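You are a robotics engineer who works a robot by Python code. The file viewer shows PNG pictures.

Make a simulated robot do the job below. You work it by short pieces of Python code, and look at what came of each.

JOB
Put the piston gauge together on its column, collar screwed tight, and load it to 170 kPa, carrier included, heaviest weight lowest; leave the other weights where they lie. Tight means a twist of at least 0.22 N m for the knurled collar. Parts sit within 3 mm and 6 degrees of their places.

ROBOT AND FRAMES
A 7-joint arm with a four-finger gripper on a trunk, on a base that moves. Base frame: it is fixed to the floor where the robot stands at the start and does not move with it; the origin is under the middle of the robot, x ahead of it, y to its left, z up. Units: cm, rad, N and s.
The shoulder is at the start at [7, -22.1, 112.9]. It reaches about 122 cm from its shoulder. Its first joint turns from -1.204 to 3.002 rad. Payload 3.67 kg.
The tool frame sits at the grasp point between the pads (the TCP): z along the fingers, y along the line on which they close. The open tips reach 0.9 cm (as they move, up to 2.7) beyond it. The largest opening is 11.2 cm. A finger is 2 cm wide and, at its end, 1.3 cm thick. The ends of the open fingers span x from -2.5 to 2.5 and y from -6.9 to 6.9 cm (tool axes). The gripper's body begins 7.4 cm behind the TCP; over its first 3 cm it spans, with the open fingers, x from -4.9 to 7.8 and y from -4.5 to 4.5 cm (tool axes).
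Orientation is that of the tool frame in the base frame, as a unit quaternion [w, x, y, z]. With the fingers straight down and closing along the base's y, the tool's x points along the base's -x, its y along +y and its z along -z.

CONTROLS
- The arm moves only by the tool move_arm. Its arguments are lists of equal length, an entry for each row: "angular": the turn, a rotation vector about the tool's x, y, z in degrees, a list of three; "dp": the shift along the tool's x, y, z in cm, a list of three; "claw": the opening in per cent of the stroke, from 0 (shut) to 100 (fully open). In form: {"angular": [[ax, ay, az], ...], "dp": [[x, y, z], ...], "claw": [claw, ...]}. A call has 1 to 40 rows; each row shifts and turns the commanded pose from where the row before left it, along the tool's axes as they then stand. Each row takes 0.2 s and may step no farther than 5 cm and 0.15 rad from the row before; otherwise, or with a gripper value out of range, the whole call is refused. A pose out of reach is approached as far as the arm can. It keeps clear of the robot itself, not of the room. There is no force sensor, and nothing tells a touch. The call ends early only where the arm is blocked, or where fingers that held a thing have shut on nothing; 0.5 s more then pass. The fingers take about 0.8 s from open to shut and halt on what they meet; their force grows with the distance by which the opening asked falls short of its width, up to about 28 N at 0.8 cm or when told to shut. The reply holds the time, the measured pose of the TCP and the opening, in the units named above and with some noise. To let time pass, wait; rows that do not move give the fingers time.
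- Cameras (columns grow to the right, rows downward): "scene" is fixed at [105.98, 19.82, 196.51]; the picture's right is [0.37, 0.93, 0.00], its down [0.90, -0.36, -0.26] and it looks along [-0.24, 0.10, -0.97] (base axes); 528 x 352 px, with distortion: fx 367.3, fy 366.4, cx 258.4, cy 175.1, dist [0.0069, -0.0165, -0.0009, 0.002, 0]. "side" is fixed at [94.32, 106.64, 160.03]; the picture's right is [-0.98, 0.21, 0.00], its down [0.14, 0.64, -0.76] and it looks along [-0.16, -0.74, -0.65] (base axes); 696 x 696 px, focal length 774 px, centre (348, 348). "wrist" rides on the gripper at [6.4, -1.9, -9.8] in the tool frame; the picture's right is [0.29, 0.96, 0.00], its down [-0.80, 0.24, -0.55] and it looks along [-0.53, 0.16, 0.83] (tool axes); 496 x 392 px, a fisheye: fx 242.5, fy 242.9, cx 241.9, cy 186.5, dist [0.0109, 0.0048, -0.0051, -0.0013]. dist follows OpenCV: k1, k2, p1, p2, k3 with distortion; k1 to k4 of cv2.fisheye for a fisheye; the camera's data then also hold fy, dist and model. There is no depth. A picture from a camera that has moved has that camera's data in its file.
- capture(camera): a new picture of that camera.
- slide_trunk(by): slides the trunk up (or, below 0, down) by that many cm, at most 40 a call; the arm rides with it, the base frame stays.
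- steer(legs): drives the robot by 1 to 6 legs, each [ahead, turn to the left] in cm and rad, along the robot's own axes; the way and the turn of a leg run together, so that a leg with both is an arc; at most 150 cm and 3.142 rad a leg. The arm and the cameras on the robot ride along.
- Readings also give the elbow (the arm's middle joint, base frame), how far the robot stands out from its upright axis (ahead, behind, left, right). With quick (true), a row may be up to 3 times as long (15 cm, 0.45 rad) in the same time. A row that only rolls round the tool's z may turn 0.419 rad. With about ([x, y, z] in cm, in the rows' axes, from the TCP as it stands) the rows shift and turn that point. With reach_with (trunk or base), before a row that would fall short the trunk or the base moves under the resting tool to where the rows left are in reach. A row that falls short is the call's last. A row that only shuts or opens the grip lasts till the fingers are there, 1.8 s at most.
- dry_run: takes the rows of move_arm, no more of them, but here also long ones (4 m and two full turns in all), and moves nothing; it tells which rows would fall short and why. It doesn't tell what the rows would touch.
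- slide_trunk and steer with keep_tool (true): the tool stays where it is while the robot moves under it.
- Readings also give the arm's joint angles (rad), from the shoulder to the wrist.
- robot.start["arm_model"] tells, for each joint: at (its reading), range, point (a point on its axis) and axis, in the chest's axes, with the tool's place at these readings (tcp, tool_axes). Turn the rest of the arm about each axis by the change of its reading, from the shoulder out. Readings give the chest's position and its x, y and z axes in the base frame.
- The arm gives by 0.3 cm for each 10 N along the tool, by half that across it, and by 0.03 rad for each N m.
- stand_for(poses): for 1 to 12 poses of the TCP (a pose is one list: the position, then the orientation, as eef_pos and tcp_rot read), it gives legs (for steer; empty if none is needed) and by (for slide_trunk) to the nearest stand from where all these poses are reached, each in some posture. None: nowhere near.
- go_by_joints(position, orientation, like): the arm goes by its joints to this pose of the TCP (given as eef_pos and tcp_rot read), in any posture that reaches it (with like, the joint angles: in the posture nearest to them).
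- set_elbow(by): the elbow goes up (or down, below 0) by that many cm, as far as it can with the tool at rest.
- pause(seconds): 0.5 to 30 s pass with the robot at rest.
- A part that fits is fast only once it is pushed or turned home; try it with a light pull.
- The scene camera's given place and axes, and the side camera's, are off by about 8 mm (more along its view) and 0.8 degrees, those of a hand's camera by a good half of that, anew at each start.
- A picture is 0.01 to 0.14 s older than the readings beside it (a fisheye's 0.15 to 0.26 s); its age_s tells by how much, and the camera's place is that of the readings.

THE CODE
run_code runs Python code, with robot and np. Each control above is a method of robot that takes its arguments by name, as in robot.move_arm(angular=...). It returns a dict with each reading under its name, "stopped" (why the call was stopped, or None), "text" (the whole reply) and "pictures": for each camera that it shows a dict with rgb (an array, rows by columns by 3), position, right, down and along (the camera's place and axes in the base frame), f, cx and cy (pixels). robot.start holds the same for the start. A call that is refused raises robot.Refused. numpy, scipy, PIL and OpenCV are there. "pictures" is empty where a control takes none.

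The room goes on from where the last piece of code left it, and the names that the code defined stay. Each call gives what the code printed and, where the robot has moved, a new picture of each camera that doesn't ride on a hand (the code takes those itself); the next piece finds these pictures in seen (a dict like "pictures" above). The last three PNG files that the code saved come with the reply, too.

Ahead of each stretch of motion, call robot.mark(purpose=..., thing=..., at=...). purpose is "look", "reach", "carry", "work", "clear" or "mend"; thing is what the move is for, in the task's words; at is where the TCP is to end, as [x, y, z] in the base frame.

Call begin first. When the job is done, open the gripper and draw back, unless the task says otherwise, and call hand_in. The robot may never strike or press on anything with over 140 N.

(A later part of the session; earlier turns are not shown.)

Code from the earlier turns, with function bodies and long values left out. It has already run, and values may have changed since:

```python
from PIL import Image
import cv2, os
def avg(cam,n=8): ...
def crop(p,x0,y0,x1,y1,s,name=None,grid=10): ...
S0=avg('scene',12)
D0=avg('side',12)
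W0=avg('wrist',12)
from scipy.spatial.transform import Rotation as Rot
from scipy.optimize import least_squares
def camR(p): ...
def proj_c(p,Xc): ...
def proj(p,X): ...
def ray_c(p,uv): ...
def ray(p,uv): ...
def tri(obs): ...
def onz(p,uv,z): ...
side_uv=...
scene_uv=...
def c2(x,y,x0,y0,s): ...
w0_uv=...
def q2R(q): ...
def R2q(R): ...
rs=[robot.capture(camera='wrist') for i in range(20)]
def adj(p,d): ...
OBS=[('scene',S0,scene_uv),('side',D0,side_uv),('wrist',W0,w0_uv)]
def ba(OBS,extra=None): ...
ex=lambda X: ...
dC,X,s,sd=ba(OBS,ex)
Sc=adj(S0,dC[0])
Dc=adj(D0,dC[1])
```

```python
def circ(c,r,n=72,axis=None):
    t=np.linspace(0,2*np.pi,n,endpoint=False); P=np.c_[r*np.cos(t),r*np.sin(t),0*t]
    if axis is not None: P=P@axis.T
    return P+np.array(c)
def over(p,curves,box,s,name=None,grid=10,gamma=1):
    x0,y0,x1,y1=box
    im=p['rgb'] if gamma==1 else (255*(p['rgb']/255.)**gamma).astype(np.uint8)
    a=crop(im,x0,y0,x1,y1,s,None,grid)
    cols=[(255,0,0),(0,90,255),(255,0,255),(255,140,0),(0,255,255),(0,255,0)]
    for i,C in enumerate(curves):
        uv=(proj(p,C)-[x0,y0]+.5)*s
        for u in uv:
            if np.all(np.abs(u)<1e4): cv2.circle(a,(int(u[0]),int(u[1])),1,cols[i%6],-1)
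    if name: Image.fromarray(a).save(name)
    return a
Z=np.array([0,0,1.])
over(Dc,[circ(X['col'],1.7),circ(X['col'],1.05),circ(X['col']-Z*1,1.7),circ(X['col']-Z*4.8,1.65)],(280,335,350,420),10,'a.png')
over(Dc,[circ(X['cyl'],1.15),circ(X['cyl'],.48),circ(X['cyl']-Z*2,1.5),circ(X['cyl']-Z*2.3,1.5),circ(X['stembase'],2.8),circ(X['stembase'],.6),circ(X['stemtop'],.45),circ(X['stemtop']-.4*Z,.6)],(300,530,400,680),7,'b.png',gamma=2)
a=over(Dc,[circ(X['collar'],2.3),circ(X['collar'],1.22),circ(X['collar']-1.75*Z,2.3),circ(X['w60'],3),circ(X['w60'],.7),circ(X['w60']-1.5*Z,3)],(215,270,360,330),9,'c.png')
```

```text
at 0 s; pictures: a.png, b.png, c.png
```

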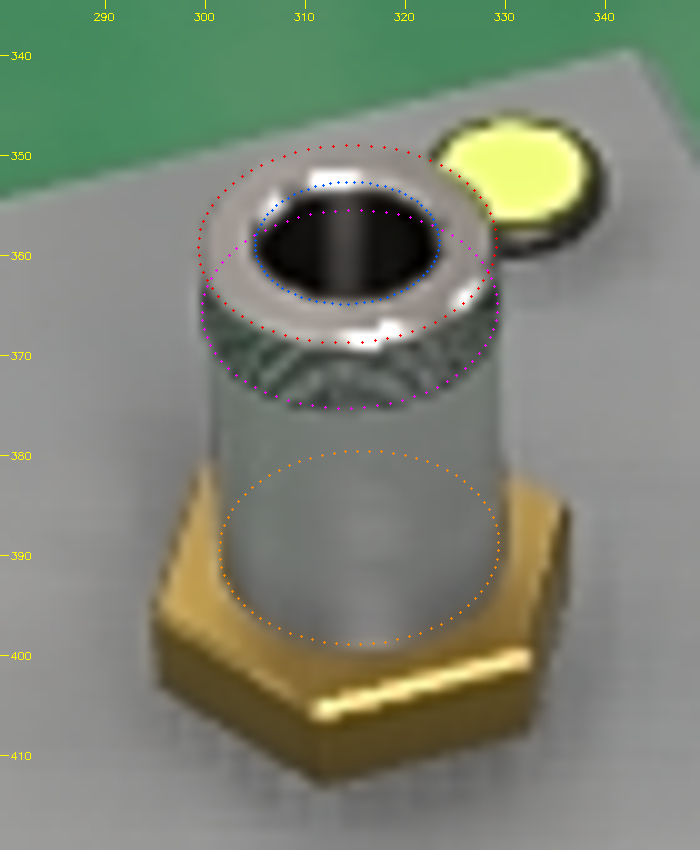

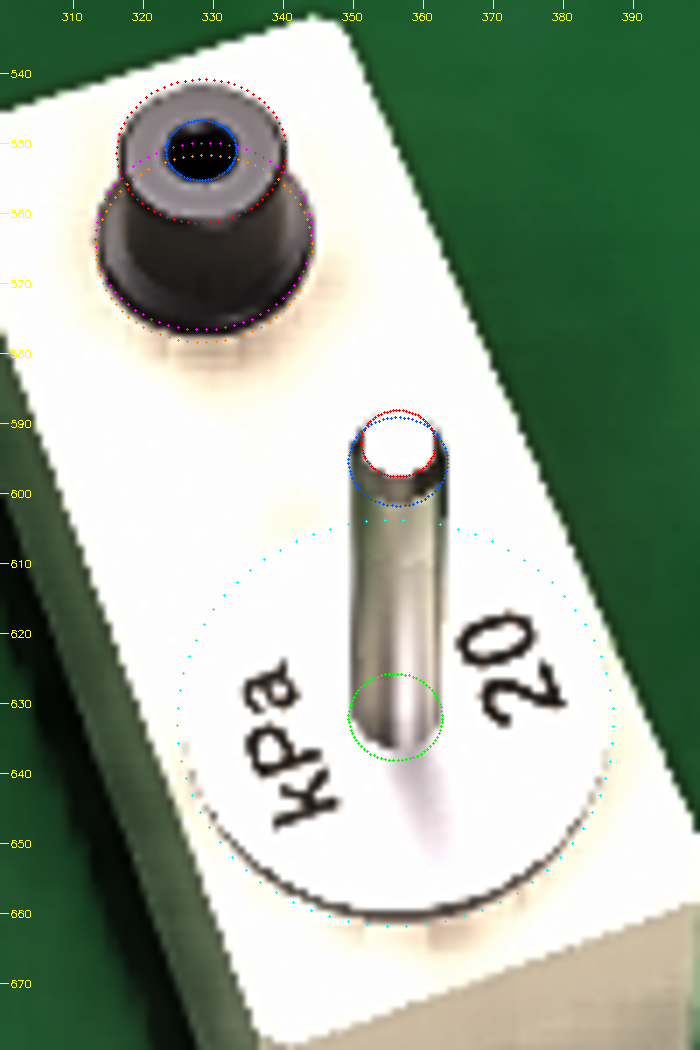

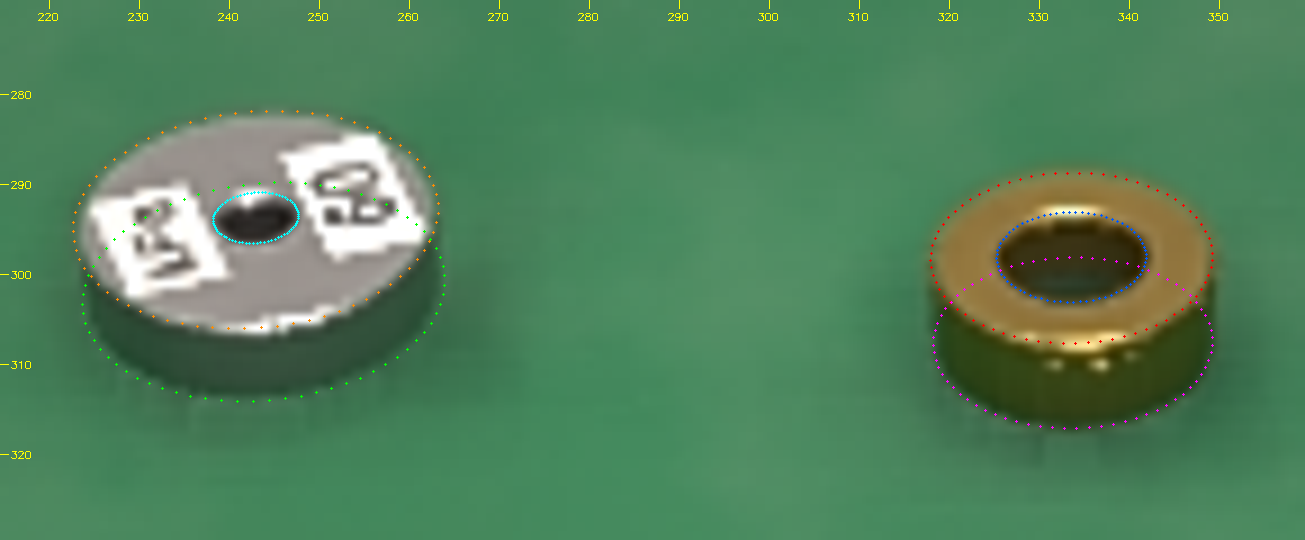

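```python
R0=np.diag([-1.,1,-1])
def Rz(a): return Rot.from_rotvec([0,0,a]).as_matrix()
def Ry(deg): return Rz(np.radians(deg))@R0   # fingers down, yaw in degrees
AM=robot.start['arm_model']
def fk(q):
    T=np.eye(4);els=[]
    for i in range(7):
        R=Rot.from_rotvec(np.array(AM['axis'][i])/np.linalg.norm(AM['axis'][i])*(q[i]-AM['at'][i])).as_matrix(); p=np.array(AM['point'][i])
        els.append(T[:3,:3]@p+T[:3,3])
        M=np.eye(4);M[:3,:3]=R;M[:3,3]=p-R@p;T=T@M
    return T[:3,:3]@np.array(AM['tcp'])+T[:3,3],T[:3,:3]@np.array(AM['tool_axes']).T,els
def rows_between(poses,p0,Rr):
    ang=[];dp=[]
    for p,R in poses:
        dp.append((Rr.T@(np.array(p)-p0)).tolist()); ang.append(np.degrees(Rot.from_matrix(Rr.T@R).as_rotvec()).tolist()); p0=np.array(p,float);Rr=R
    return ang,dp
targets=[('cyl',X['cyl']+Z*1,81),('up',X['cyl']+Z*12,81),('col',X['col']+Z*3,81),('collar',X['collar']+Z*1,81),('col',X['col']+Z*6,81),('col',X['col']+Z*2,170),('col',X['col']+Z*2,10),('col',X['col']+Z*2,-80),('pis',X['stemtop'],81),('pis',X['stemtop']+Z*15,81),('w90',X['w90'],81),('col',X['col']+Z*13,81),('w60',X['w60'],81)]
for L,th in [(22,.85),(24,.9),(20,.8)]:
    b=np.array([L*np.sin(th)/th,L*(1-np.cos(th))/th,0]); Rb=Rz(th)
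    ps=[(Rb.T@(p-b),Rb.T@Ry(y)) for _,p,y in targets]
    ang,dp=rows_between(ps,np.array(robot.start['eef_pos']),R0)
    try: print(L,th,b,robot.dry_run(angular=ang,dp=dp,claw=[100]*len(dp))['text'])
    except robot.Refused as e: print(e)
    q=np.array(AM['at']); rg=np.array(AM['range'])
    for (n,_,y),(p,R) in zip(targets,ps):
        q0=q.copy()
        def f(q):
            a,B,_=fk(q); return np.r_[a+[0,0,112.88]-p,30*Rot.from_matrix(B.T@R).as_rotvec(),.2*(q-q0)*[1,1,1,1,1,1,.1]]
        s_=least_squares(f,q,bounds=(rg[:,0],rg[:,1]));q=s_.x
        if L==22: print(n,y,q,np.abs(s_.fun[:6]).max().round(2))
print(robot.stand_for(poses=[list(p)+R2q(Ry(y)) for _,p,y in targets[:12]]))
```

```text
22 0.85 [19.445  8.8    0.   ] every row is in reach
cyl 81 [ 2.339  0.033  0.191  1.455 -0.203 -0.906 -0.327] 0.0
up 81 [ 2.447  0.04   0.205  1.399 -0.183 -1.07  -0.342] 0.0
col 81 [ 2.72   0.169  0.022  1.971 -0.237 -0.761 -0.44 ] 0.0
collar 81 [ 2.784  0.224 -0.338  2.463 -0.296 -0.279 -0.674] 0.0
col 81 [ 2.759  0.124 -0.01   1.953 -0.153 -0.808 -0.513] 0.0
col 170 [ 2.706  0.13  -0.008  1.976 -0.17  -0.734 -2.052] 0.0
col 10 [ 2.706  0.121 -0.015  1.976 -0.154 -0.732  0.726] 0.0
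col -80 [ 2.706  0.115 -0.019  1.976 -0.145 -0.731  2.289] 0.0
pis 81 [ 2.285 -0.081  0.161  1.242 -0.08  -1.043 -0.357] 0.0
pis 81 [ 2.395 -0.073  0.174  1.119 -0.067 -1.276 -0.367] 0.0
w90 81 [ 2.644  0.491 -0.722  1.861  0.008 -0.597 -1.418] 0.0
col 81 [ 2.834  0.006 -0.097  1.897  0.03  -0.937 -0.676] 0.0
w60 81 [ 2.677  0.281 -0.52   2.224  0.02  -0.38  -1.167] 0.0
24 0.9 [20.889 10.09   0.   ] would fall short: row 4 (row 4: joint 4 at its end (1 is at the shoulder); short by 0.9 cm and 0.0 rad; another posture of the arm reaches the last pose; with reach_with the robot looks for a place from which the rows are in reach)
20 0.8 [17.934  7.582  0.   ] every row is in reach
{'stopped': None, 'text': 'legs: [[0.0, 0.895], [48.02, 0.0], [0.0, -0.895]]\nby: 0.0', 'legs': [[0.0, 0.895], [48.02, 0.0], [0.0, -0.895]], 'by': 0.0, 'pictures': {}}
at 0 s; pictures: scene, side
```

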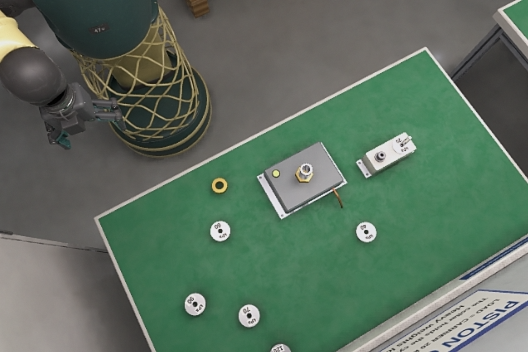

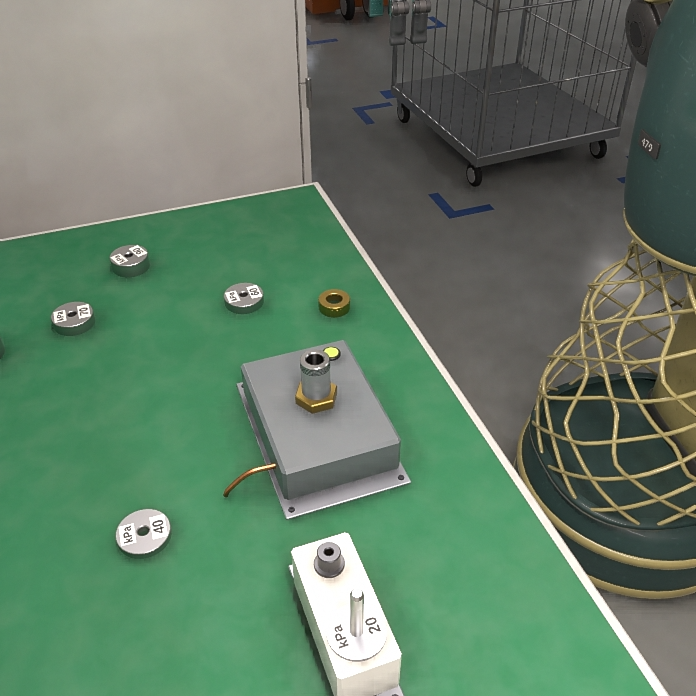

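```python
robot.mark(purpose='reach',thing='cylinder',at=[65.5,49.8,123.2])
r=robot.steer(legs=[[20,0.78]]); print(r['text'])
LOG=[]
def snap(tag,r,n=6):
    e=dict(tag=tag,r={k:v for k,v in r.items() if k!='pictures'})
    for c in ['scene','side','wrist']: e[c]=avg(c,n)
    LOG.append(e); return e
e=snap('stand',r)
print({k:v for k,v in e['wrist'].items() if k not in('rgb','f64')})
crop(e['wrist'],0,0,496,392,3,'a.png',20);
```

```text
time: 2.8
eef_pos: [65.26, 50.02, 123.2]
tcp_rot: [-0.001, -0.382, 0.924, 0.0]
width: 11.19
joint angles: [2.904, 0.014, 0.391, 1.801, -0.113, -1.129, 0.428]
elbow: [49.2, 7.94, 162.41]
trunk travel left (down, up): [-57.7, 26.3]
robot x, y, heading: [18.02, 7.67, 0.783]
stands out: [70.0, 28.0, 30.0, 30.0]
chest position: [17.92, 7.33, 112.89]
chest axes: [[0.7088, 0.7055, -0.0006], [-0.7055, 0.7088, -0.0001], [0.0003, 0.0005, 1.0]]
{'position': array([ 62.32,  44.2 , 132.88]), 'right': array([-0.88 ,  0.474, -0.001]), 'down': array([0.395, 0.734, 0.553]), 'along': array([ 0.263,  0.486, -0.833]), 'f': 242.5, 'cx': 241.9, 'cy': 186.5, 'fy': 242.9, 'dist': array([ 0.011,  0.005, -0.005, -0.001]), 'model': 'fisheye', 'age_s': 0.159}
at 3 s; pictures: scene, side, a.png
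```

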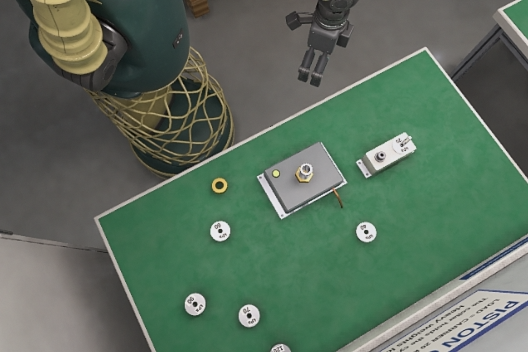

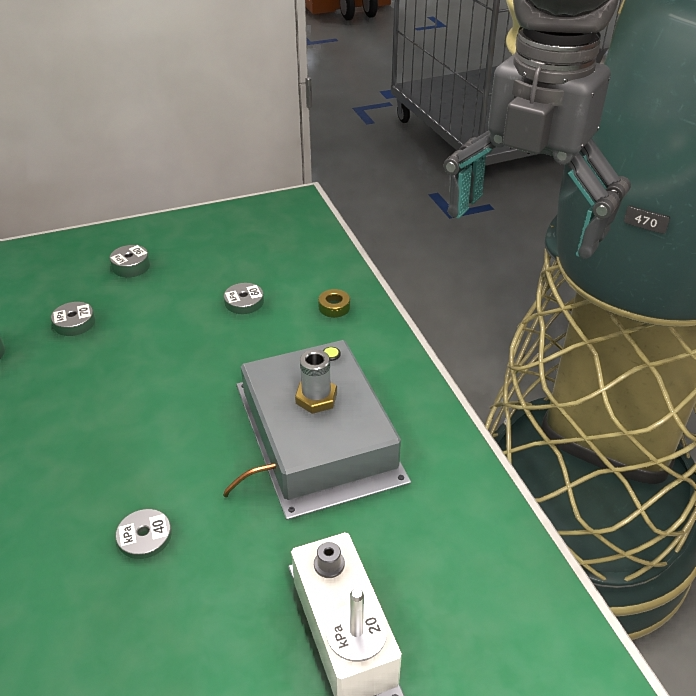

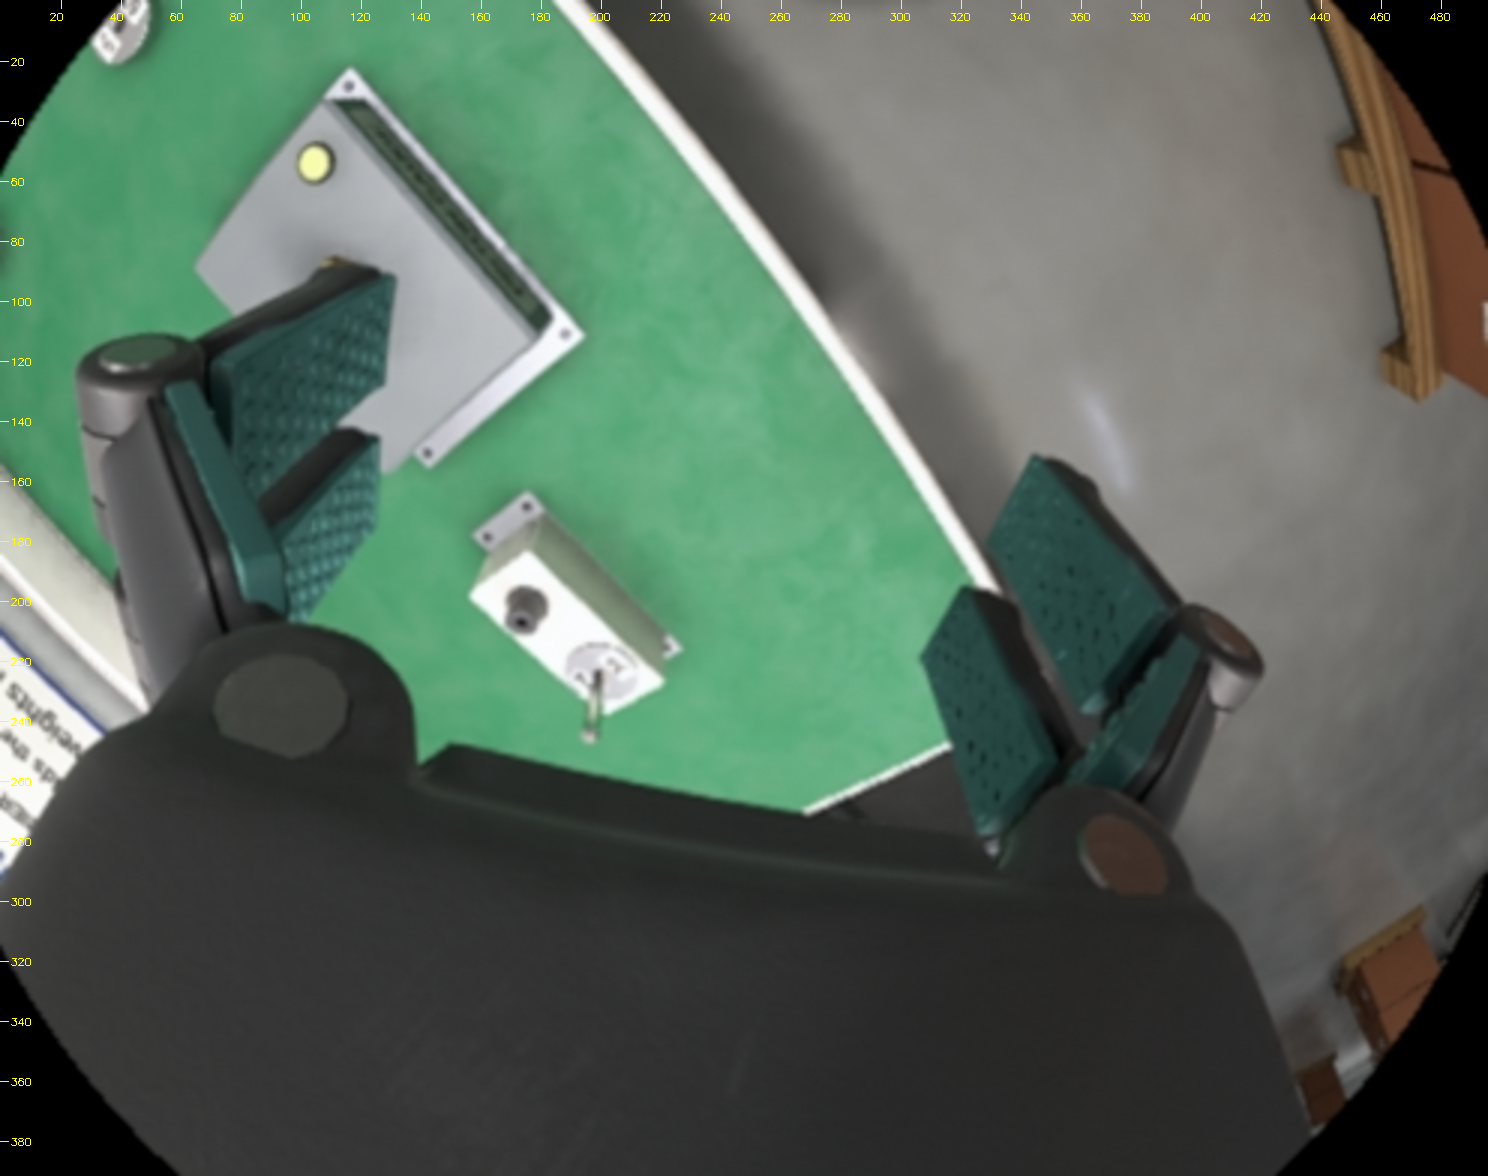

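```python
WT=dict(W0); Rm=camR(W0)@R0; WT['position']=np.array([6.4,-1.92,-9.8]); WT['right'],WT['down'],WT['along']=Rm
print(Rm)
def ony(uv,y):
    d=ray(WT,uv); return WT['position']+d*((y-WT['position'][1])/d[:,1])[:,None]
print(ony([c2(*p,0,0,3) for p in [(396,277),(386,383),(381,437),(378,530)]],-5.6))
print(ony([c2(*p,0,0,3) for p in [(1035,455),(985,543),(963,587),(919,658)]],5.6))
crop(e['side'],430,110,640,270,6,'a.png')
crop(e['wrist'],80,10,240,260,5,'b.png')
crop(e['scene'],275,0,365,95,10,'c.png')
print(robot.dry_run(angular=[[0,0,0]],dp=[[0,0,0]],claw=[100]).keys())
```

```text
[[ 0.287  0.958 -0.   ]
 [-0.798  0.239 -0.554]
 [-0.531  0.159  0.833]]
[[ 3.675 -5.6   -0.804]
 [ 2.122 -5.6   -0.758]
 [ 1.285 -5.6   -0.799]
 [-0.375 -5.6   -0.758]]
[[ 2.657  5.6    2.635]
 [ 0.408  5.6    2.76 ]
 [-0.722  5.6    2.673]
 [-2.953  5.6    2.794]]
dict_keys(['stopped', 'text', 'every row is in reach', 'pictures'])
at 3 s; pictures: scene, side, a.png, b.png, c.png
```

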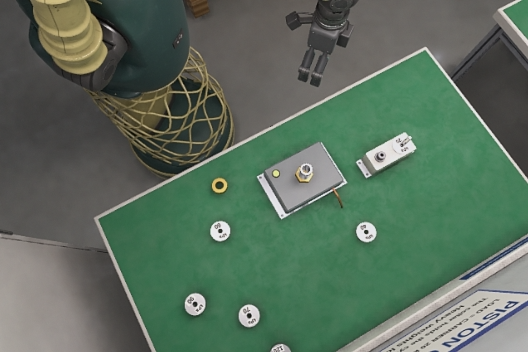

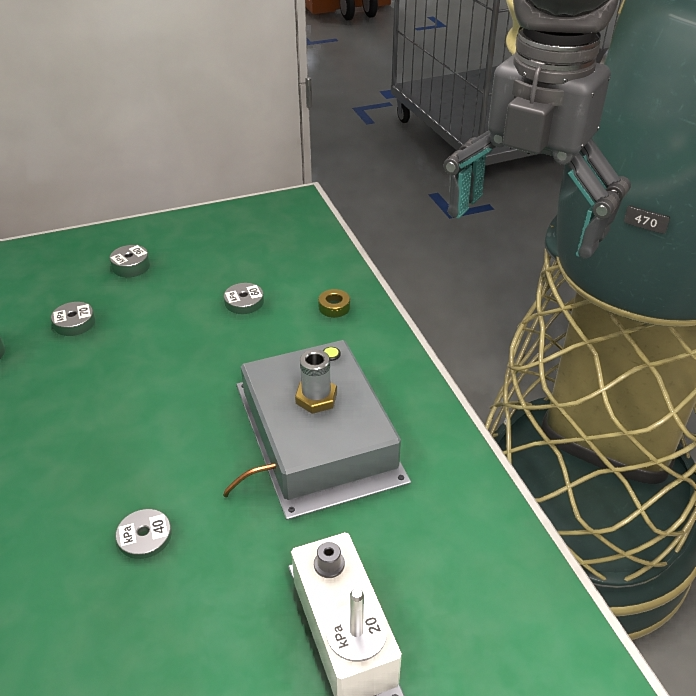

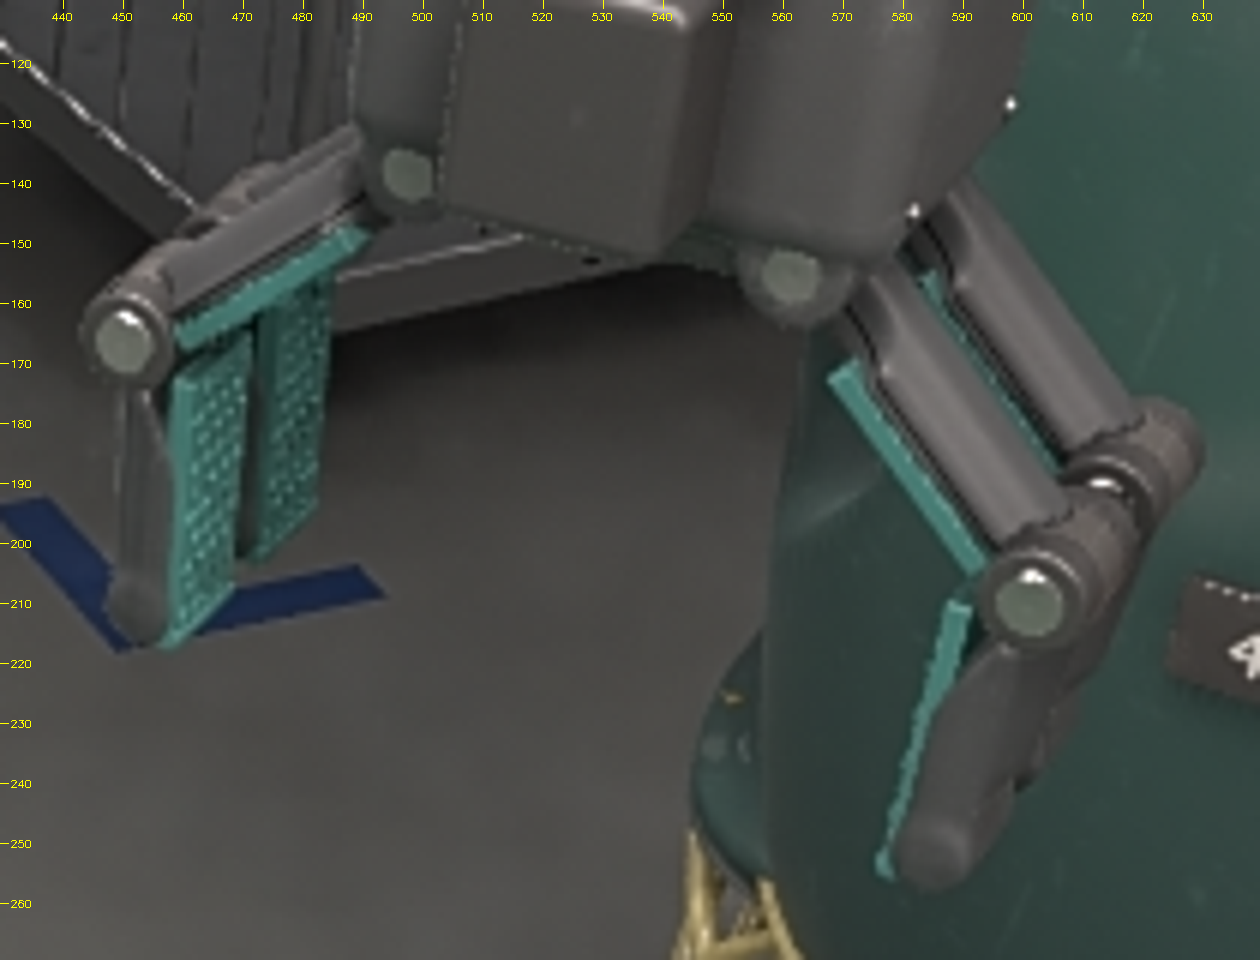

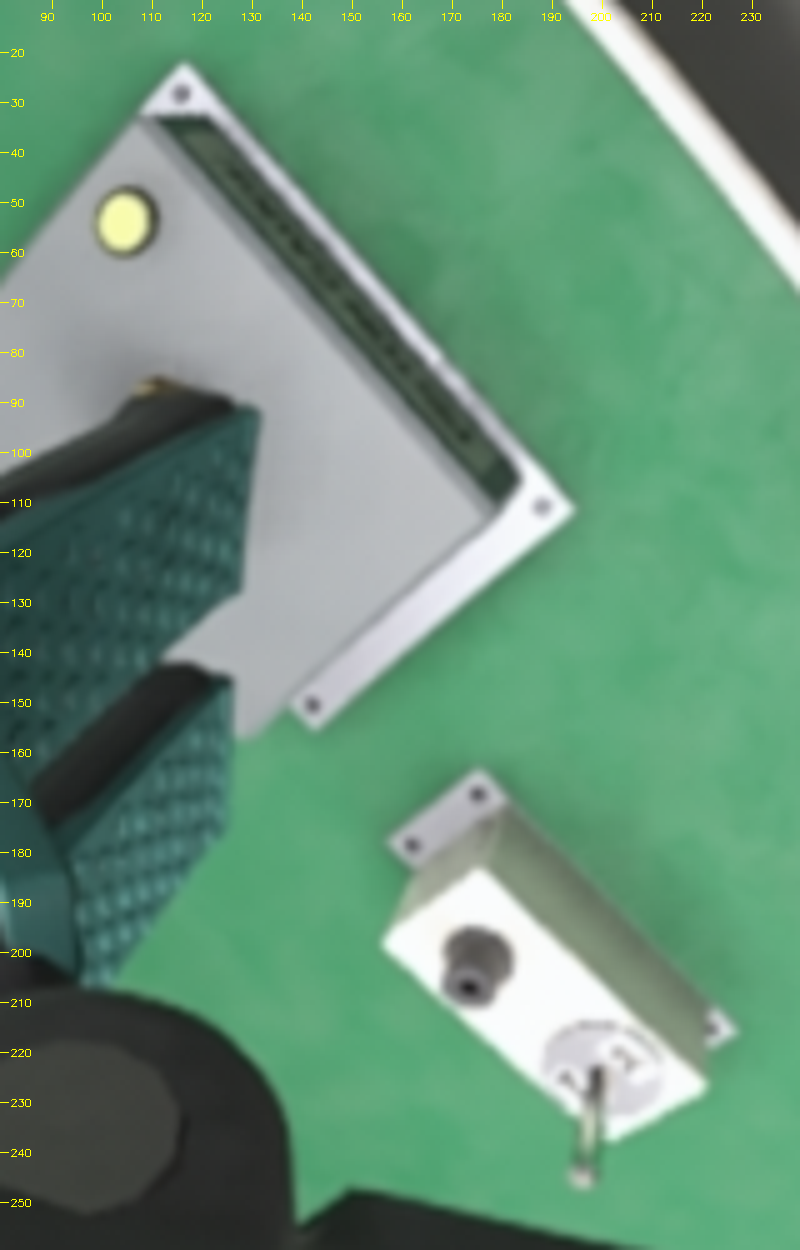

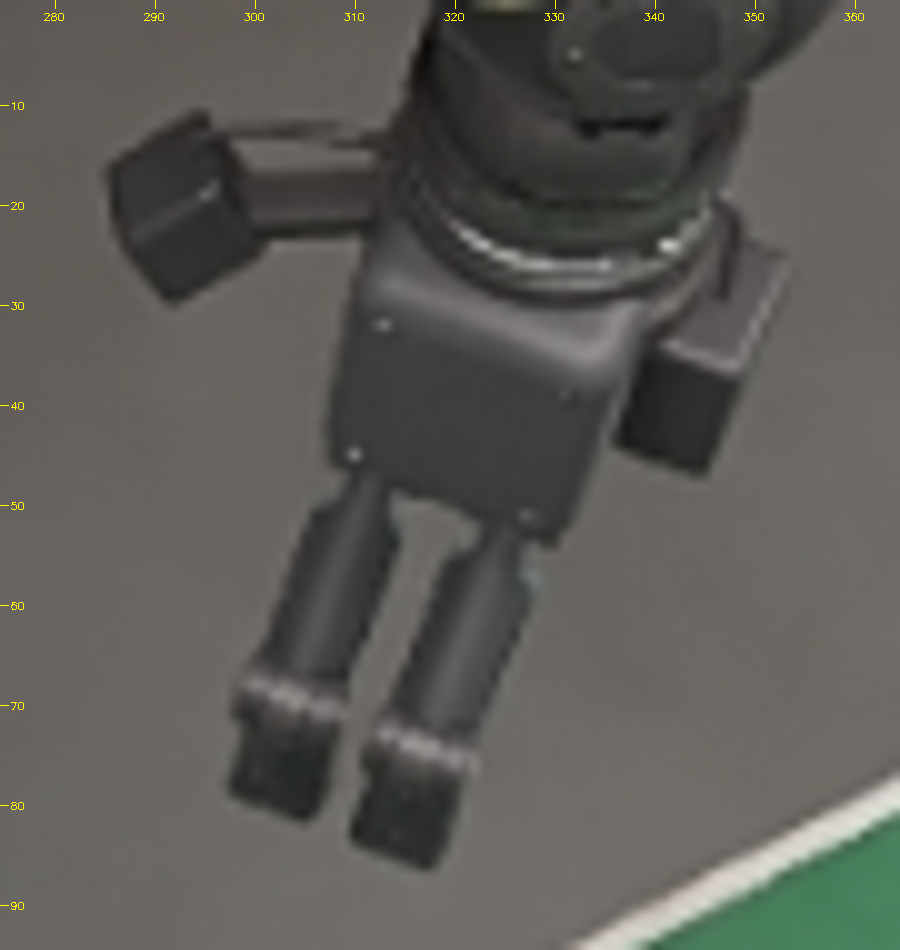

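```python
def pose_of(e):
    # average of the move's reading and of the wrist picture's (independent noise)
    w=e['wrist']; Rw=camR(w).T@Rm; pw=w['position']-Rw@WT['position']
    r=e['r']; Rr=q2R(r['tcp_rot']); pr=np.array(r['eef_pos'])
    return (pw+pr)/2, Rot.from_matrix([Rw,Rr]).mean().as_matrix()
POSE={'start':pose_of(dict(wrist=W0,r=robot.start)),'stand':pose_of(e)}
OB=[] # (camera, pose tag, point name, uv, sigma); names beginning with T are tool-fixed
def add(cam,tag,d,sig=.35):
    for k,uv in d.items(): OB.append((cam,tag,k,np.array(uv,float),sig))
scene_uv.update(sD=c2(73,403,250,120,7),sC=c2(225,669,250,120,7),hA=c2(767,300,250,120,7),hB=c2(820,380,250,120,7))
add('scene',None,scene_uv,.3);add('side',None,side_uv,.4);add('wrist','start',w0_uv,.4)
cw=lambda x,y:c2(x,y,80,10,5)
add('wrist','stand',dict(sD=cw(181,93),lamp=cw(123,222),sB=cw(542,507),sA=cw(313,705),hA=cw(478,794),hB=cw(413,845),cyl=cw(468,987),stemtop=cw(583,1177),hC=cw(711,1028)))
tips=dict(zip(['Tm3','Tm2','Tm1','Tm0','Tp3','Tp2','Tp1','Tp0'],[c2(*p,0,0,3) for p in [(397,277),(385,384),(381,437),(378,530),(1035,454),(985,543),(963,586),(919,658)]]))
add('wrist','stand',tips,.6)
cs=lambda x,y:c2(x,y,430,110,6)
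add('side','stand',dict(Tm0=cs(174,648),Tm1=cs(233,592),Tm2=cs(262,563),Tm3=cs(317,508),Tp0=cs(875,872)),.7)
add('side','stand',dict(TpivM=cs(407,172),TpivP=cs(791,276)),.4)
PRI={}
for sgn,nm in((-1,'m'),(1,'p')):
    for i,x in enumerate([-2.5,-.5,.5,2.5]): PRI[f'T{nm}{i}']=(np.array([x,5.6*sgn,.9]),np.array([.04,.03,.05]))
PRI['TpivM']=(np.array([-2.8,-3,-7.5]),np.ones(3)*1.);PRI['TpivP']=(np.array([-2.8,3,-7.5]),np.ones(3)*1.)
def wcam(pose,dc=None,img=None):
    q=adj(WT,dC[2] if dc is None else dc); p,R=pose
    q['position']=p+R@q['position']; q['right'],q['down'],q['along']=np.array([q['right'],q['down'],q['along']])@R.T
    if img is not None: q['rgb']=img['rgb'];q['f64']=img['f64']
    return q
def ex(X):
    zs=[X[k][2] for k in('sA','sB','sC','sD') if k in X]
    r=[(np.array(zs)-np.mean(zs))/.03,[(X['pA'][2]-X['pC'][2])/.05,(X['pA'][2]-X['tc'][2]-.2)/.15,(X['hA'][2]-X['hB'][2])/.03,(X['hA'][2]-np.mean(zs))/.1],(X['stemtop'][:2]-X['stembase'][:2])/.1,(X['TpivM']*[1,-1,1]-X['TpivP'])/.01]
    return np.concatenate(r)
def BA(verbose=True):
    global dC,X,Sc,Dc,PA
    from collections import Counter
    cnt=Counter(o[2] for o in OB); names=sorted(k for k in cnt if cnt[k]>1 or k in PRI); tags=sorted({o[1] for o in OB if o[1]})
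    def camof(c,t): return Sc if c=='scene' else Dc if c=='side' else wcam(POSE[t])
    X0=np.array([X[k] if k in X else PRI[k][0] if k in PRI else tri([(camof(o[0],o[1]),o[3]) for o in OB if o[2]==k])[0] for k in names])
    sg=np.array([[.7,.7,1.]+[.011]*3]*2+[[.45,.45,.6]+[.007]*3]).ravel(); sp=np.tile([.04]*3+[.001]*3,len(tags)); nt=6*len(tags)
    groups={}
    for o in OB:
        if o[2] in names: groups.setdefault((o[0],o[1]),[]).append(o)
    def unpack(x):
        XX=dict(zip(names,x[18+nt:].reshape(-1,3))); dp=x[18:18+nt].reshape(-1,6)
        PP={t:(POSE[t][0]+d[:3],Rot.from_rotvec(d[3:]).as_matrix()@POSE[t][1]) for t,d in zip(tags,dp)}
        return XX,PP
    def f(x,rep=False):
        XX,PP=unpack(x); r=[x[:18]/sg,x[18:18+nt]/sp]; cams={'scene':adj(S0,x[:6]),'side':adj(D0,x[6:12])}
        for (c,t),os_ in groups.items():
            q=cams[c] if c!='wrist' else wcam(PP[t],x[12:18])
            Pw=np.array([PP[t][0]+PP[t][1]@XX[o[2]] if o[2][0]=='T' else XX[o[2]] for o in os_])
            d=proj(q,Pw)-np.array([o[3] for o in os_]); sg_=np.array([o[4] for o in os_])[:,None]
            r.append((d/sg_).ravel())
            if rep: print(c,t,'rms',np.sqrt((d**2).mean()).round(2),[(o[2],dd.round(1).tolist()) for o,dd in zip(os_,d) if np.abs(dd).max()>2.2*o[4]])
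        for k,(m,s_) in PRI.items():
            if k in XX: r.append((XX[k]-m)/s_)
        r.append(ex(XX)); return np.concatenate(r)
    s=least_squares(f,np.r_[dC.ravel(),np.zeros(nt),X0.ravel()],loss='soft_l1',f_scale=2,x_scale='jac')
    sd=np.sqrt(np.diag(np.linalg.inv(s.jac.T@s.jac)))
    dC=s.x[:18].reshape(3,6);X,PA=unpack(s.x);Sc=adj(S0,dC[0]);Dc=adj(D0,dC[1])
    if verbose:
        f(s.x,True);print(dC,'\n',sd[:18].reshape(3,6),s.cost)
        for t in tags: print(t,PA[t][0]-POSE[t][0])
        for i,k in enumerate(names):
            if k[:2] not in('Tm','Tp') or 'piv' in k: print(k,X[k],sd[18+nt+3*i:21+nt+3*i])
BA()
```

```text
scene None rms 0.13 []
side None rms 0.11 []
wrist start rms 0.13 []
wrist stand rms 0.17 []
side stand rms 0.2 []
[[-0.007 -0.568 -0.624  0.    -0.007 -0.009]
 [-0.103 -0.297  0.193 -0.008  0.     0.001]
 [ 0.547  0.881  0.079 -0.001  0.007  0.002]] 
 [[0.406 0.521 0.254 0.005 0.004 0.002]
 [0.182 0.182 0.318 0.002 0.002 0.003]
 [0.042 0.048 0.04  0.003 0.002 0.002]] 15.133465338403987
stand [ 0.003 -0.009 -0.005]
start [-0.001  0.01   0.003]
TpivM [-2.784 -2.807 -7.804] [0.149 0.029 0.088]
TpivP [-2.784  2.807 -7.803] [0.149 0.029 0.089]
col [ 84.175  41.45  101.591] [0.125 0.136 0.129]
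collar [77.261 17.716 91.447] [0.133 0.107 0.133]
cyl [87.112 64.067 97.448] [0.144 0.14  0.127]
hA [85.559 59.896 90.105] [0.163 0.149 0.161]
hB [89.662 60.487 90.102] [0.175 0.156 0.163]
lamp [80.948 34.221 95.884] [0.12  0.118 0.134]
pA [89.939 53.93  89.988] [0.16  0.143 0.148]
pC [93.087 31.204 90.006] [0.163 0.141 0.148]
pipe [96.196 49.238 90.018] [0.173 0.151 0.162]
sA [89.254 52.913 90.164] [0.157 0.134 0.142]
sB [76.191 51.108 90.167] [0.128 0.117 0.142]
sD [79.13  30.111 90.164] [0.134 0.131 0.143]
stembase [86.111 71.635 95.548] [0.15  0.162 0.169]
stemtop [ 86.092  71.517 101.722] [0.14  0.155 0.124]
tc [ 73.617 -19.226  89.665] [0.161 0.146 0.201]
w40 [105.358  52.612  90.648] [0.197 0.162 0.165]
w60 [90.049 13.45  91.163] [0.16  0.125 0.142]
w70 [114.496  13.16   91.422] [0.211 0.174 0.187]
w90 [106.461   0.457  91.9  ] [0.201 0.152 0.173]
at 3 s; pictures: none, as the robot has not moved
```

```python
def tool_on(cam,pose,uv,axis,val):
    p,R=pose; o=R.T@(cam['position']-p); d=ray(cam,uv)@R
    return o+d*((val-o[axis])/d[:,axis])[:,None]
J=tool_on(Dc,PA['stand'],[cs(125,342),cs(1030,601)],0,-2.6);print(J)
yj=np.abs(J[:,1]).mean();zj=J[:,2].mean();Lk=np.hypot(yj-2.8,zj+7.8);print(Lk)
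def tipz(w): return -7.8+np.sqrt(Lk**2-(yj-5.6+w/2-2.8)**2)+(0.9-zj)
print([(w,round(tipz(w),2)) for w in (0,1,2,3,4,4.6,5,5.8,6.5,7,8,9,11.2)])
```

```text
[[-2.6   -6.918 -3.96 ]
 [-2.6    6.865 -3.997]]
5.598887069413434
[(0, np.float64(2.47)), (1, np.float64(2.59)), (2, np.float64(2.65)), (3, np.float64(2.68)), (4, np.float64(2.66)), (4.6, np.float64(2.62)), (5, np.float64(2.59)), (5.8, np.float64(2.5)), (6.5, np.float64(2.4)), (7, np.float64(2.31)), (8, np.float64(2.09)), (9, np.float64(1.81)), (11.2, np.float64(0.9))]
at 3 s; pictures: none, as the robot has not moved
```

```python
from scipy.spatial.transform import Slerp
CMD=dict(p=PA['stand'][0].copy(),R=PA['stand'][1].copy(),c=100.)
def pct(w): return float(np.clip(w/11.2*100,0,100))
def rounded(pts,rad):
    pts=[np.array(p,float) for p in pts]; out=[pts[0]]
    for i in range(1,len(pts)-1):
        a,b,c=pts[i-1:i+2]; la,lc=np.linalg.norm(a-b),np.linalg.norm(c-b); rr=rad[i-1] if np.ndim(rad) else rad
        A=b+(a-b)/la*min(rr,la*(1 if i==1 else .5)); C=b+(c-b)/lc*min(rr,lc*(1 if i==len(pts)-2 else .5))
        for t in np.linspace(0,1,20): out.append((1-t)**2*A+2*t*(1-t)*b+t*t*C)
    out.append(pts[-1]); return np.array(out)
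def ramp(u,a,b):
    t=np.clip((u-a)/(b-a),0,1); return t
def plan(way,R=None,claw=None,v=3.5,rad=5,rot=(0,1),cl=(0,1),nmin=2):
    Pp=rounded([CMD['p']]+list(way),rad); sl=np.r_[0,np.cumsum(np.linalg.norm(np.diff(Pp,axis=0),axis=1)+1e-9)]
    R=CMD['R'] if R is None else R; claw=CMD['c'] if claw is None else claw
    rv=Rot.from_matrix(CMD['R'].T@R).as_rotvec()
    for n in range(nmin,41):
        i=np.arange(n)+.5; wv=np.minimum(1,np.minimum(i,n-i)/min(2.5,n/2)); u=np.cumsum(wv)/wv.sum()
        ur=ramp(u,*rot)
        if np.diff(np.r_[0,u]).max()*sl[-1]<=v and np.diff(np.r_[0,ur]).max()*np.linalg.norm(rv)<=.145: break
    poses=[(np.array([np.interp(a*sl[-1],sl,Pp[:,k]) for k in range(3)]),CMD['R']@Rot.from_rotvec(rv*b).as_matrix()) for a,b in zip(u,ur)]
    return poses,[float(CMD['c']+(claw-CMD['c'])*ramp(a,*cl)) for a in u]
HIST=[]
def report(r):
    d=np.array(r['eef_pos'])-CMD['p']; a=Rot.from_matrix(q2R(r['tcp_rot'])@CMD['R'].T).as_rotvec()
    HIST.append((CMD['p'].copy(),CMD['R'].copy(),{k:v for k,v in r.items() if k!='pictures'}))
    print('t',r['time'],'stopped',r['stopped'],'pos',r['eef_pos'],'off',d,'rot off',a,'width',r['width'],'q',r['joint angles'],'chest',r['chest position'])
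def run(poses,claws):
    ang,dp=rows_between(poses,CMD['p'],CMD['R'])
    r=robot.move_arm(angular=np.round(ang,5).tolist(),dp=np.round(dp,5).tolist(),claw=claws)
    CMD.update(p=np.array(poses[-1][0],float),R=poses[-1][1],c=claws[-1]); report(r); return r
def go(way,**k): return run(*plan(way,**k))
def look(tag,r,n=6):
    e=snap(tag,r,n); POSE[tag]=pose_of(e); e['pose']=POSE[tag]; e['cmd']=dict(CMD); E[tag]=e
    print(tag,'pose',POSE[tag][0],'minus cmd',POSE[tag][0]-CMD['p']); return e
E={'stand':e}
def WC(tag): return wcam(PA.get(tag,POSE[tag]),img=E[tag]['wrist'])
def DC(tag): return dict(Dc,rgb=E[tag]['side']['rgb'],f64=E[tag]['side']['f64'])
def SC(tag): return dict(Sc,rgb=E[tag]['scene']['rgb'],f64=E[tag]['scene']['f64'])
tgt=np.r_[X['cyl'][:2],103.5]
robot.mark(purpose='reach',thing='cylinder',at=[*X['cyl'][:2],98.6])
r=go([tgt+Z*6,tgt],R=Ry(81),claw=pct(5.0),rad=8,rot=(0,.85),cl=(0,.8))
print(r['pictures'].keys())
e=look('hcyl',r)
over(WC('hcyl'),[circ(X['cyl'],1.13),circ(X['cyl'],.47),circ(X['stemtop'],.45),np.array([X[k] for k in X if k[0]!='T'])],(0,0,496,392),3,'a.png',20);
```

```text
t 5.8 stopped None pos [87.07, 63.93, 103.6] off [-0.042 -0.137  0.1  ] rot off [ 0.     0.003 -0.006] width 4.97 q [2.302, 0.087, 0.407, 1.307, -0.398, -1.087, -0.213] chest [18.16, 7.37, 112.84]
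dict_keys([])
hcyl pose [ 87.053  63.927 103.585] minus cmd [-0.058 -0.14   0.085]
at 6 s; pictures: scene, side, a.png
```

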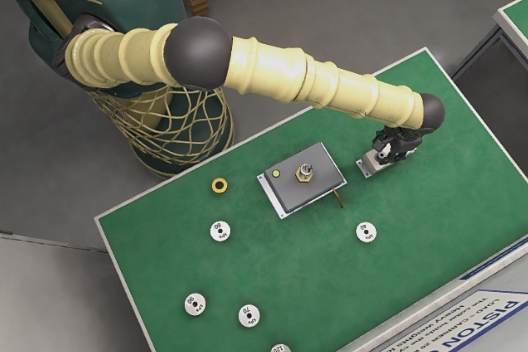

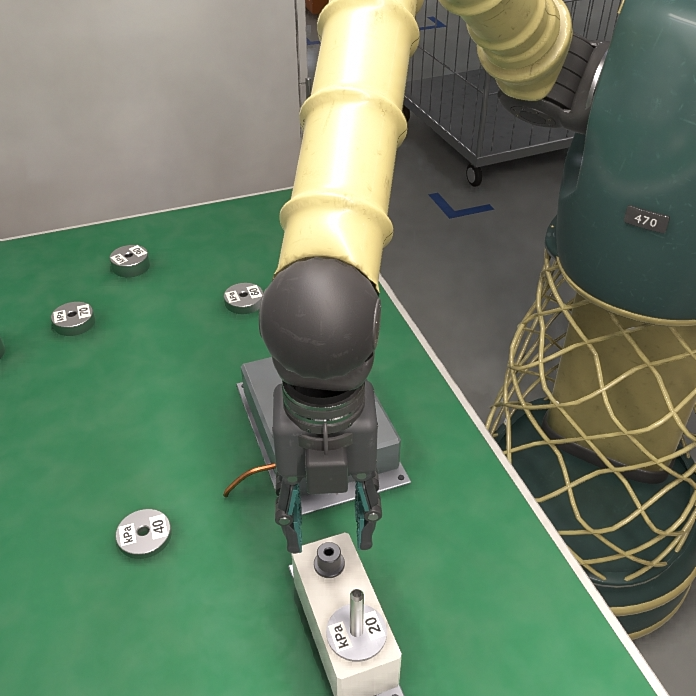

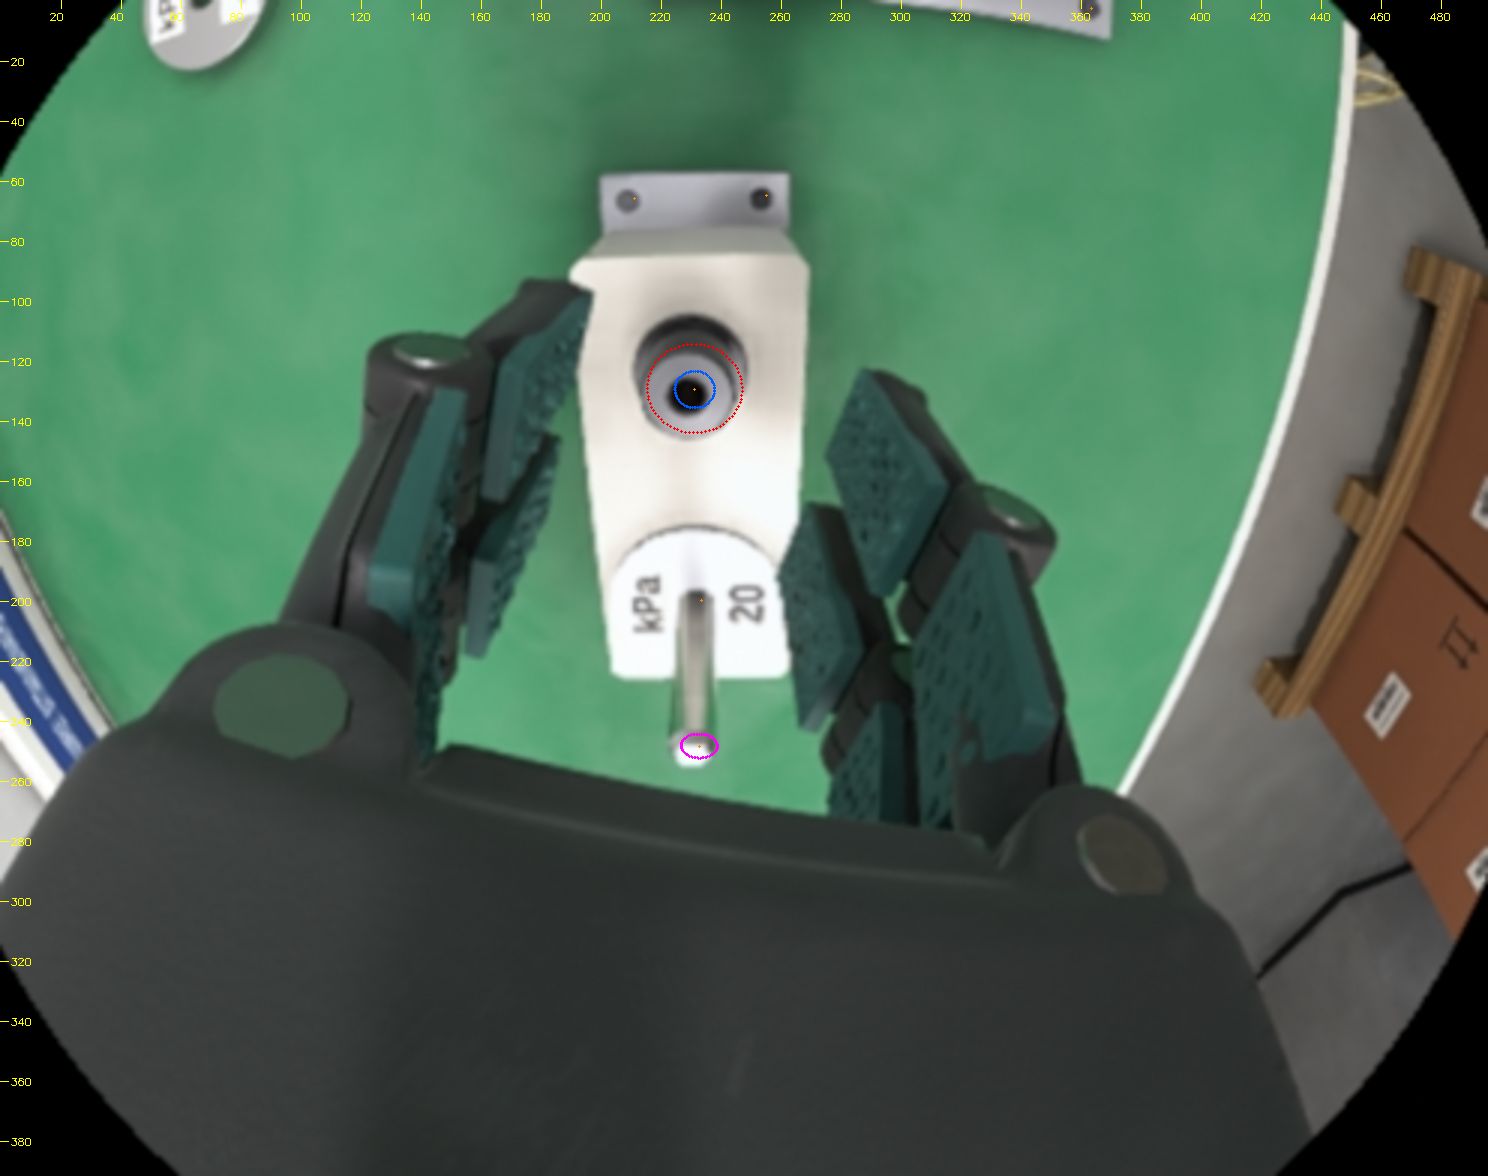

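```python
def tipspts(pose,w): 
    return np.array([pose[0]+pose[1]@[x,sg*w/2,tipz(w)] for sg in(-1,1) for x in(-2.5,-.5,.5,2.5)])
over(WC('hcyl'),[tipspts(POSE['hcyl'],4.97)],(170,50,310,210),7,'a.png')
over(DC('hcyl'),[tipspts(POSE['hcyl'],4.97)],(265,470,400,670),6,'b.png')
crop(e['wrist'],190,165,275,265,8,'c.png');
```

```text
at 6 s; pictures: a.png, b.png, c.png
```

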